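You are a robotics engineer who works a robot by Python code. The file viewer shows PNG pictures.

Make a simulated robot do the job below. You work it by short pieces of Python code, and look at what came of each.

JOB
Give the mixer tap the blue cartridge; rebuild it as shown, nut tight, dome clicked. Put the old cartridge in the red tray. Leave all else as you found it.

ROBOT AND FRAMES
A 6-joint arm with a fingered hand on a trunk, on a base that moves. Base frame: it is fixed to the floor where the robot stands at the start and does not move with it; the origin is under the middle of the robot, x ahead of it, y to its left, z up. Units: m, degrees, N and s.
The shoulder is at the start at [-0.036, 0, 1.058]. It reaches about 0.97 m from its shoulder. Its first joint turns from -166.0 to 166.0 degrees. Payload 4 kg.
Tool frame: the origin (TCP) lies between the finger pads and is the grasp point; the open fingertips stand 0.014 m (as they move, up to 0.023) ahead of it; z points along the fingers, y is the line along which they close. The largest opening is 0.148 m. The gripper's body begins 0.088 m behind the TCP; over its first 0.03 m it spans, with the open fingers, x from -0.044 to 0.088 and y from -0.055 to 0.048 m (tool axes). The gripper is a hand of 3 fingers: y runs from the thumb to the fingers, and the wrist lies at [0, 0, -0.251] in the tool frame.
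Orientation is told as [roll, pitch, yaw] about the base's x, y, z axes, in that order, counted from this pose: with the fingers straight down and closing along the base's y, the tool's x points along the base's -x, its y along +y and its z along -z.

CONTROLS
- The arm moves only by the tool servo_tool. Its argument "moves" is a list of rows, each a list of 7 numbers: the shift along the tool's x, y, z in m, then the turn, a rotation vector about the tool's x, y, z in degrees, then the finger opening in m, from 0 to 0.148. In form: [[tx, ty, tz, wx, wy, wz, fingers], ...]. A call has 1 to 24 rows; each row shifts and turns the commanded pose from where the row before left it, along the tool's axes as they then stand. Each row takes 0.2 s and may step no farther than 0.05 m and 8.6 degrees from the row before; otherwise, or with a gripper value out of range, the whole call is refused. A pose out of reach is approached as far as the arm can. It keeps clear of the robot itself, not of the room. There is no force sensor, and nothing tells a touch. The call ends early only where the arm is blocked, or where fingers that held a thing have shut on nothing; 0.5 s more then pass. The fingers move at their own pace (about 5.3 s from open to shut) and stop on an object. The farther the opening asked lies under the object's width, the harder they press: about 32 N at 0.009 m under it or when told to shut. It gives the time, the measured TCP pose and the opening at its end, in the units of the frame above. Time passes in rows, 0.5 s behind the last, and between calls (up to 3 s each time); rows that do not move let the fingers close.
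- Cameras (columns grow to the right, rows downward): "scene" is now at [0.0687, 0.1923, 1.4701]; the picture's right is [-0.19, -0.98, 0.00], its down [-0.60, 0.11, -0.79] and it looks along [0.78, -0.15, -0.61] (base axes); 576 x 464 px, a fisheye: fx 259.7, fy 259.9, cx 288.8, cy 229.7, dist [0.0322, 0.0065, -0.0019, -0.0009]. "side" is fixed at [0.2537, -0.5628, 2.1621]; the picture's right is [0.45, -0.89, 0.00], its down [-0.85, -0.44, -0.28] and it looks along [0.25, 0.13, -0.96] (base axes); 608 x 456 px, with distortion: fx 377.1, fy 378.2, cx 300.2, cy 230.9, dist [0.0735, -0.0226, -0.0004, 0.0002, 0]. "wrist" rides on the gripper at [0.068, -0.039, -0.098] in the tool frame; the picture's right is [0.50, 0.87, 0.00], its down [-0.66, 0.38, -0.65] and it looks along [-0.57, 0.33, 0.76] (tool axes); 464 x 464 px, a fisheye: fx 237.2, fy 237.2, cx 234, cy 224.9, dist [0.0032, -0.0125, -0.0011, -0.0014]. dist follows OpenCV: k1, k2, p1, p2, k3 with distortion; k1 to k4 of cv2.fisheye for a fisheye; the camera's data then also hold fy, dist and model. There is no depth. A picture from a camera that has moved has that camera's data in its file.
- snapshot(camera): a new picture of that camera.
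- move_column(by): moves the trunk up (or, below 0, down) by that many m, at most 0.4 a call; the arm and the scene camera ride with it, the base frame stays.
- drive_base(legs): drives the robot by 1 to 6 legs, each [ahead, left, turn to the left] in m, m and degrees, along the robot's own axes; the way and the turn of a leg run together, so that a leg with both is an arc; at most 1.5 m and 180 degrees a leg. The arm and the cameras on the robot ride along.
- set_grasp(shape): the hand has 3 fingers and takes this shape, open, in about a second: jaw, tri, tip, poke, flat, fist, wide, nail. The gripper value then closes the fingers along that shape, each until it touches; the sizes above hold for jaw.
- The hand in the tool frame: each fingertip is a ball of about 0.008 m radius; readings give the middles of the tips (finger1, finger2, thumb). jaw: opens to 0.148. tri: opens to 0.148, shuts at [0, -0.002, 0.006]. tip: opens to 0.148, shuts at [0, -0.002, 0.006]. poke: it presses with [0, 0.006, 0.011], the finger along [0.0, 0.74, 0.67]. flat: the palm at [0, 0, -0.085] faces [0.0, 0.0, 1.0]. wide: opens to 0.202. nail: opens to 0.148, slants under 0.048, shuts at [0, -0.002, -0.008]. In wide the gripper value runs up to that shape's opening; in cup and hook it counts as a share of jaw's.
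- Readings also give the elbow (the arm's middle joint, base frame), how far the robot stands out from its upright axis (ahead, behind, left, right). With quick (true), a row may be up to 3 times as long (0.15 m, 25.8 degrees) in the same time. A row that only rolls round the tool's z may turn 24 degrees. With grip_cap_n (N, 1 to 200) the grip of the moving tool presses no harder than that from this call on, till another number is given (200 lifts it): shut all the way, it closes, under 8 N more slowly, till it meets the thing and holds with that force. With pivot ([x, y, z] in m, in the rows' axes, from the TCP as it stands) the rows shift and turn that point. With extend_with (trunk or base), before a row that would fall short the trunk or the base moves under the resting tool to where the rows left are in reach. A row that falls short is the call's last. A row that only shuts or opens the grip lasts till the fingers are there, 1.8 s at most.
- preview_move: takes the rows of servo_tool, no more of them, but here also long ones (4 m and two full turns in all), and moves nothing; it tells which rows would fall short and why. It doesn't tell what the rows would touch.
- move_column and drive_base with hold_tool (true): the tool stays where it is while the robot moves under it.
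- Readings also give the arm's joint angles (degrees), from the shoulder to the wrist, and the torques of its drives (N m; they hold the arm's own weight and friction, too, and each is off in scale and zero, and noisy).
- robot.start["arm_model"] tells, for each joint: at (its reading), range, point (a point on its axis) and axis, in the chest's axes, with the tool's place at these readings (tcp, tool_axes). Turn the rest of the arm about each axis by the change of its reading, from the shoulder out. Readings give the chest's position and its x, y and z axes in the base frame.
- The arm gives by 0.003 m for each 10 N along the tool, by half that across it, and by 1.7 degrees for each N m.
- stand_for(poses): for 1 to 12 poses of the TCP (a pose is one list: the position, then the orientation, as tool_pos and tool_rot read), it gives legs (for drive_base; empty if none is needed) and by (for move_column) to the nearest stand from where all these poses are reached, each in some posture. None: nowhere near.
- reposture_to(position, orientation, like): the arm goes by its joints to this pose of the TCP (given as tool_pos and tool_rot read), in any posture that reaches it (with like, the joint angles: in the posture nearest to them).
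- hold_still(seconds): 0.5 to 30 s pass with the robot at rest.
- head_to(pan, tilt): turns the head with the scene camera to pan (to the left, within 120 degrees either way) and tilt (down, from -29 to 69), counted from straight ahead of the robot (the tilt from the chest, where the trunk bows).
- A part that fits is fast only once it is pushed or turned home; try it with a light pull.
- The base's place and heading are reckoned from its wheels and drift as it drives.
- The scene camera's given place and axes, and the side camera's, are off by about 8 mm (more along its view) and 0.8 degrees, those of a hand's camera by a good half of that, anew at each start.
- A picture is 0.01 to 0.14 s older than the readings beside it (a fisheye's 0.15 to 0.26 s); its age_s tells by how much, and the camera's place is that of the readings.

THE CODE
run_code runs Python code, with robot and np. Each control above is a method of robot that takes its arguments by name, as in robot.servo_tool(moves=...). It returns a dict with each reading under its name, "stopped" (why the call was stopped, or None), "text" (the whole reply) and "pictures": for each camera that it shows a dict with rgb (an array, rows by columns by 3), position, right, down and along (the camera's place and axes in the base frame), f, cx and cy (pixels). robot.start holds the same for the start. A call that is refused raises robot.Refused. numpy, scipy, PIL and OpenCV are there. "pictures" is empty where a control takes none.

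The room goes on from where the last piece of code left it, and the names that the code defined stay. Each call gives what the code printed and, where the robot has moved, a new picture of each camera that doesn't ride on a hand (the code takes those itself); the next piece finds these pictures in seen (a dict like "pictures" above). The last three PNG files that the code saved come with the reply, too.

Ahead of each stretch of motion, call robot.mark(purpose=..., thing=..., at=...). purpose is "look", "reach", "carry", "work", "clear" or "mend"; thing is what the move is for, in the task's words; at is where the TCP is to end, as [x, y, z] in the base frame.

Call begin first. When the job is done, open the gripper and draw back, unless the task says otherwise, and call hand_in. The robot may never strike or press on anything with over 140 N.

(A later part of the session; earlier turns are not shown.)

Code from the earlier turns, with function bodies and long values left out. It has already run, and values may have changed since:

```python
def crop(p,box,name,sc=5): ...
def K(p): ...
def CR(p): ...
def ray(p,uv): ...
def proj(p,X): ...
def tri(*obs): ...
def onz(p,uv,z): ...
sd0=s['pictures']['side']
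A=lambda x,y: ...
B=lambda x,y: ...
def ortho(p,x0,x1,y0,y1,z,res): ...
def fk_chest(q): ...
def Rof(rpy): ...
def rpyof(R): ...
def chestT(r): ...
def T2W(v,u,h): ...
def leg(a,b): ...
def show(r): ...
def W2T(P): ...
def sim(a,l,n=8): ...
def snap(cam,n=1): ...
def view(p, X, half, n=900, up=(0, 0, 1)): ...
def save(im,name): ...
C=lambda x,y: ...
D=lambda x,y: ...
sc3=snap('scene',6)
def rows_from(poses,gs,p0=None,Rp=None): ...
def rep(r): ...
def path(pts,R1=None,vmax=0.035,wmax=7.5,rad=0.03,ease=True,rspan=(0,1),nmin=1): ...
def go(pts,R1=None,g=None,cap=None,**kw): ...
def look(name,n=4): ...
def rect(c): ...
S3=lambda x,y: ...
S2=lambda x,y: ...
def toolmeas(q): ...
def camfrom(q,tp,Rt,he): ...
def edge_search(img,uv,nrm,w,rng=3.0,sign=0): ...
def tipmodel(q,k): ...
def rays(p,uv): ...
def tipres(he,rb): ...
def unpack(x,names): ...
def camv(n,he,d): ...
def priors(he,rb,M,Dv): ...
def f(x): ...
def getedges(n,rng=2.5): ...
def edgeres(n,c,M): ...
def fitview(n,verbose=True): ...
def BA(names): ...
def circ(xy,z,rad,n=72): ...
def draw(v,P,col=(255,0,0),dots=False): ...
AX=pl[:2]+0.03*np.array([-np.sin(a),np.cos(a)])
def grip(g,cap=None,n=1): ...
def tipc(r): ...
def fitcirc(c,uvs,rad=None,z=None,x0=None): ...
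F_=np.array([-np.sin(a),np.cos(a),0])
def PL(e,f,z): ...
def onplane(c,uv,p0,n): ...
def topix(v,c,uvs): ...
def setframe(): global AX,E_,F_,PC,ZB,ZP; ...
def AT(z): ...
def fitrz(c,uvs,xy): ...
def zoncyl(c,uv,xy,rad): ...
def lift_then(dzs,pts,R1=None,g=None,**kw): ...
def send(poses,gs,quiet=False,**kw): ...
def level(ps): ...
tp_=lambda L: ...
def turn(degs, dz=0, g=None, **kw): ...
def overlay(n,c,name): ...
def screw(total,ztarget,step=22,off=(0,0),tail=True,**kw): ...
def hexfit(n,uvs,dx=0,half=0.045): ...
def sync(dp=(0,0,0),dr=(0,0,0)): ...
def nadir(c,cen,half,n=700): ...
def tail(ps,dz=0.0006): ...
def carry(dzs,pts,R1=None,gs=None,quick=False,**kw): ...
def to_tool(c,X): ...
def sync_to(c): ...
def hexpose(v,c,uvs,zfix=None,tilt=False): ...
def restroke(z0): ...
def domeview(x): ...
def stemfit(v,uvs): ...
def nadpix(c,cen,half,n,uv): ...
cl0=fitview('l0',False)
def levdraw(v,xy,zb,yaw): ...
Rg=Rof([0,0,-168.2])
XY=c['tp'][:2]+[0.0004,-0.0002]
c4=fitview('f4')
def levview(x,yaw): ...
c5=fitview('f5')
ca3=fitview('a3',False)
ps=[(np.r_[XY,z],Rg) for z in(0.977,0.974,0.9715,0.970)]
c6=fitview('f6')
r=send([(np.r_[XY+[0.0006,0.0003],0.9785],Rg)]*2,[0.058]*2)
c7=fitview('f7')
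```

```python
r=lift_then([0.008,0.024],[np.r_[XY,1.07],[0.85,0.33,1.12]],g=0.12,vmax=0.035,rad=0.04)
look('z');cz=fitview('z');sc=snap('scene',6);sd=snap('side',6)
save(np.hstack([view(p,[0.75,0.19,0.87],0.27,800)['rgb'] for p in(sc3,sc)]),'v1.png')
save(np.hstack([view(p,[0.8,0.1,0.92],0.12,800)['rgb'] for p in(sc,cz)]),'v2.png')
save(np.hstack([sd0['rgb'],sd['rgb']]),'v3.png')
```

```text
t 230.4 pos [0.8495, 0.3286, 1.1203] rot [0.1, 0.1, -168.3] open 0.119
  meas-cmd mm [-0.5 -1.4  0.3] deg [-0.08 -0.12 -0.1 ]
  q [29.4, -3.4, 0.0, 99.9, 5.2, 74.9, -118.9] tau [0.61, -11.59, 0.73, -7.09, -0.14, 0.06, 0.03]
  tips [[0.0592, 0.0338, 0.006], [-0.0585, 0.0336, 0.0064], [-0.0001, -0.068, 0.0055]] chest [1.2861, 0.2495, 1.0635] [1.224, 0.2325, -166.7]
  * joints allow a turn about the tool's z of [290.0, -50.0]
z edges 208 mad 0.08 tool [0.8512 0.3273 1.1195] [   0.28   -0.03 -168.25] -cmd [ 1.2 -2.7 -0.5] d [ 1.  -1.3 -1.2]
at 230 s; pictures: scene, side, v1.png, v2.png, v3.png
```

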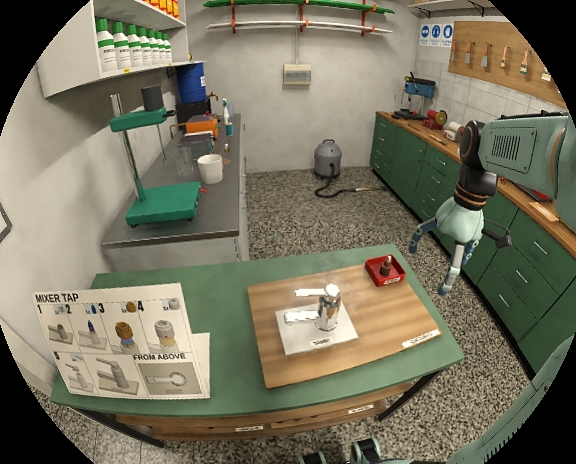

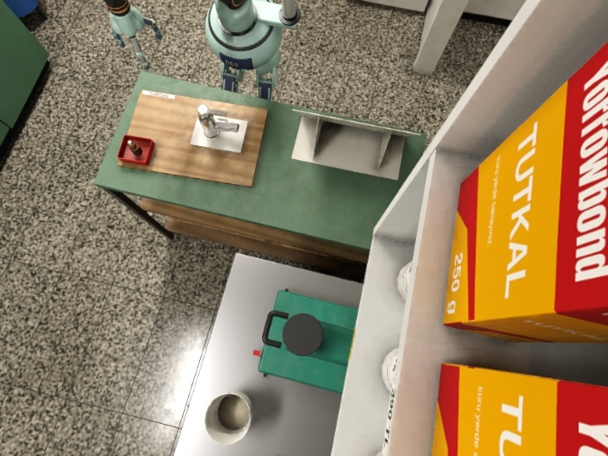

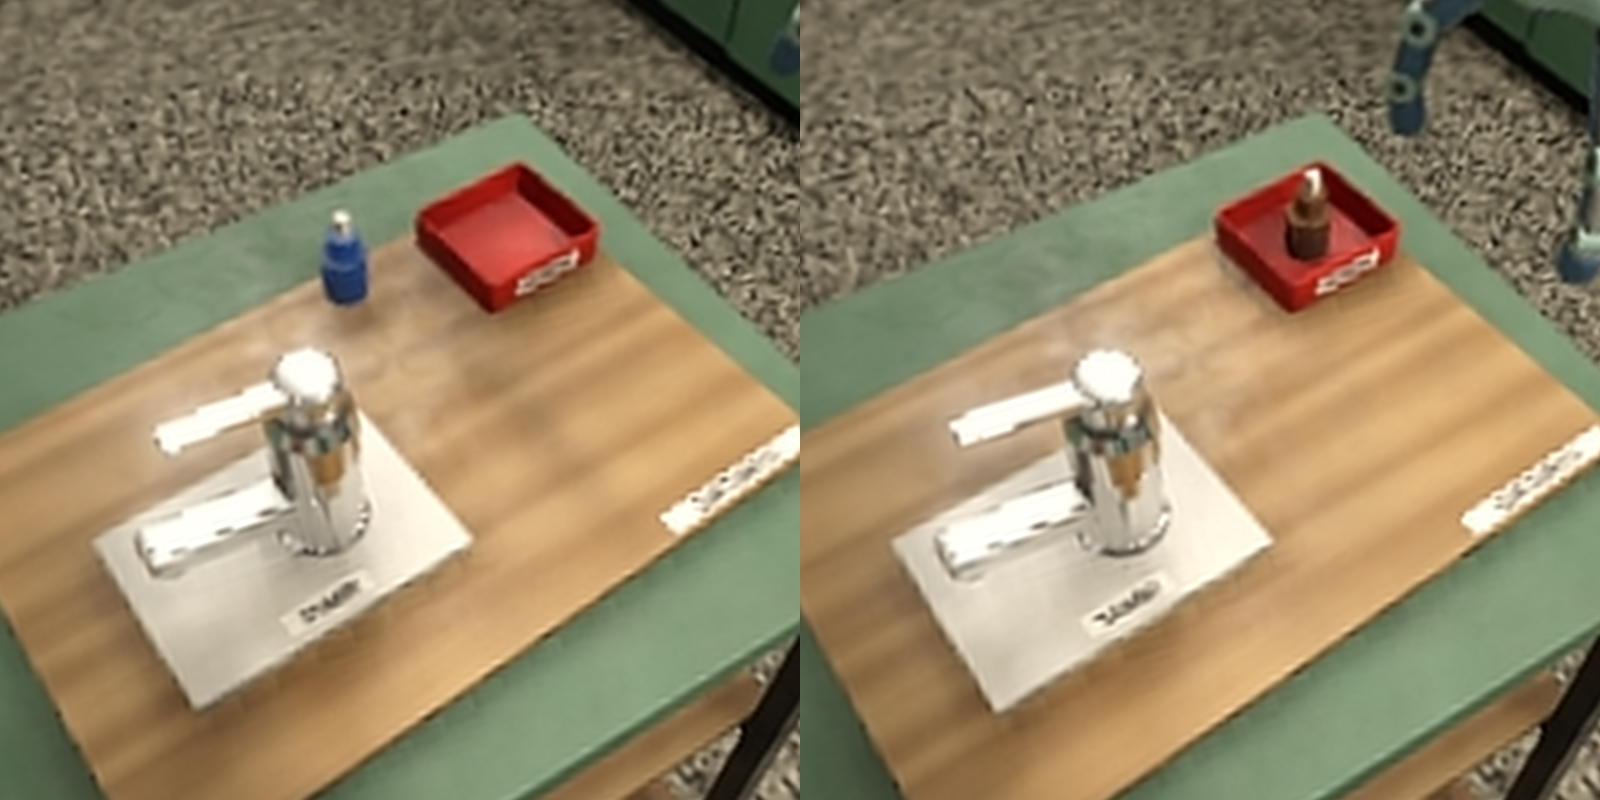

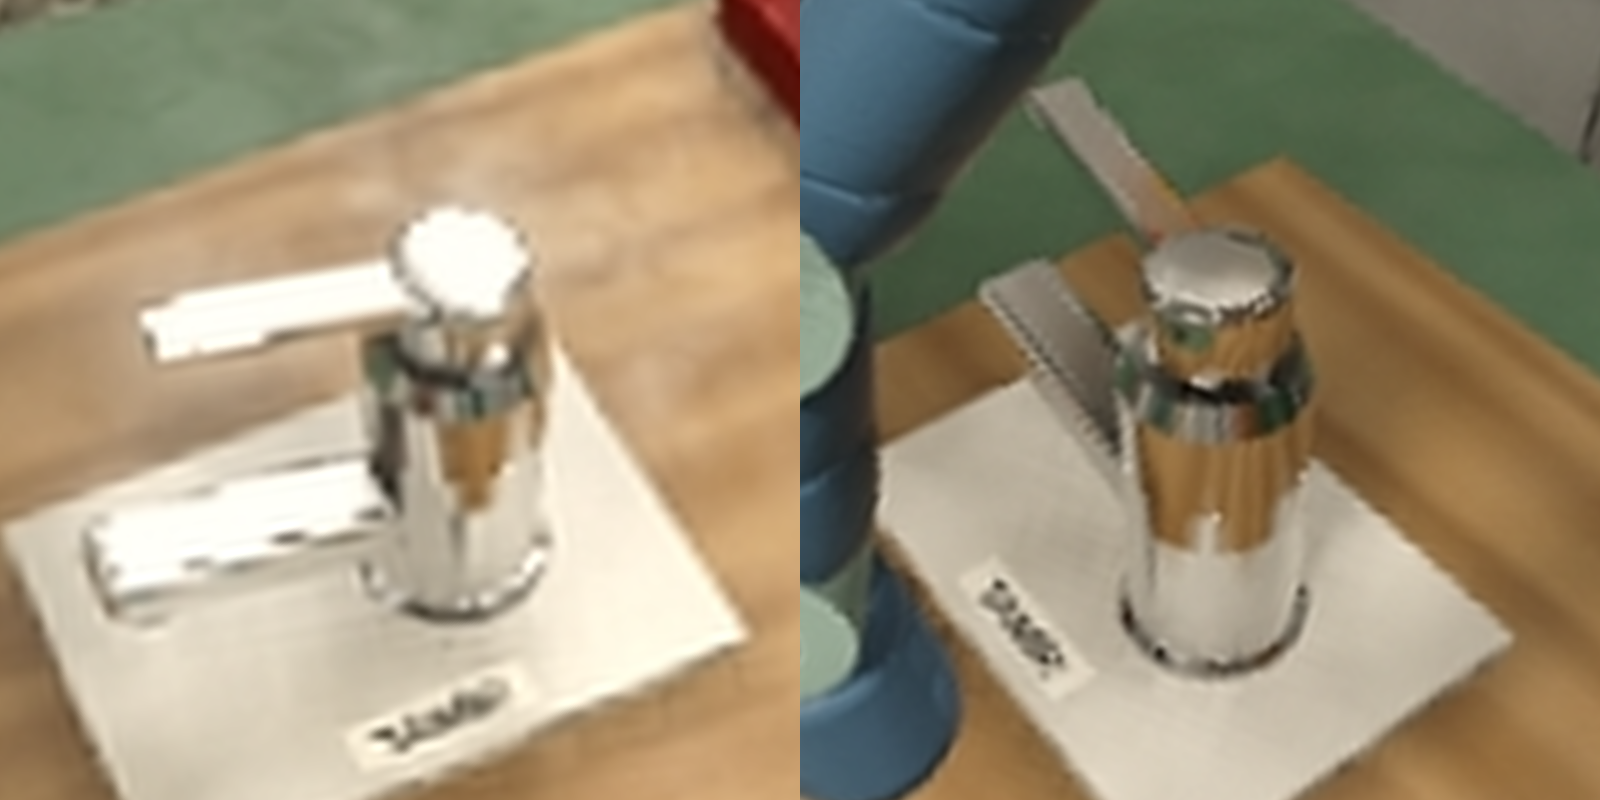

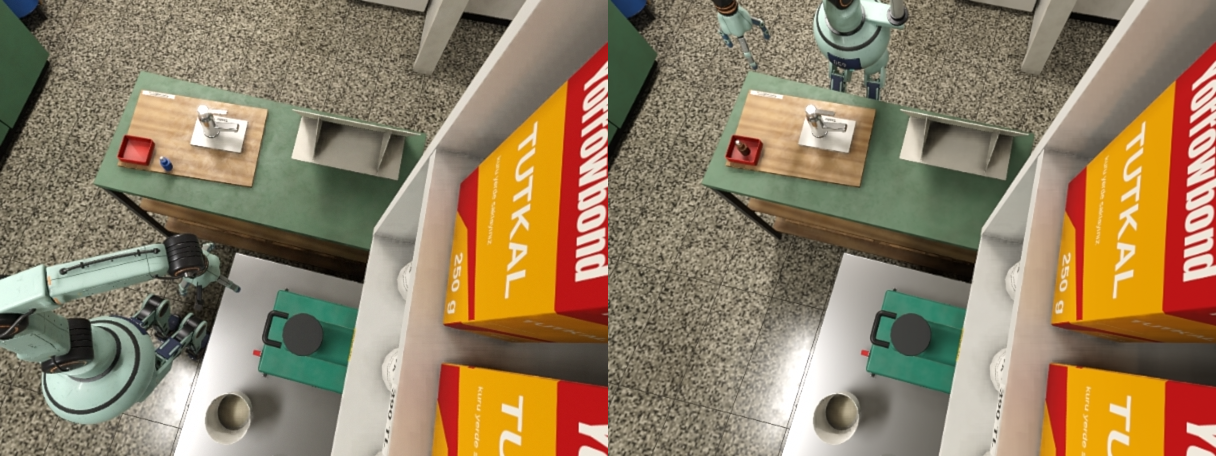

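Request:
hand_in()

```text
Handed in.
```

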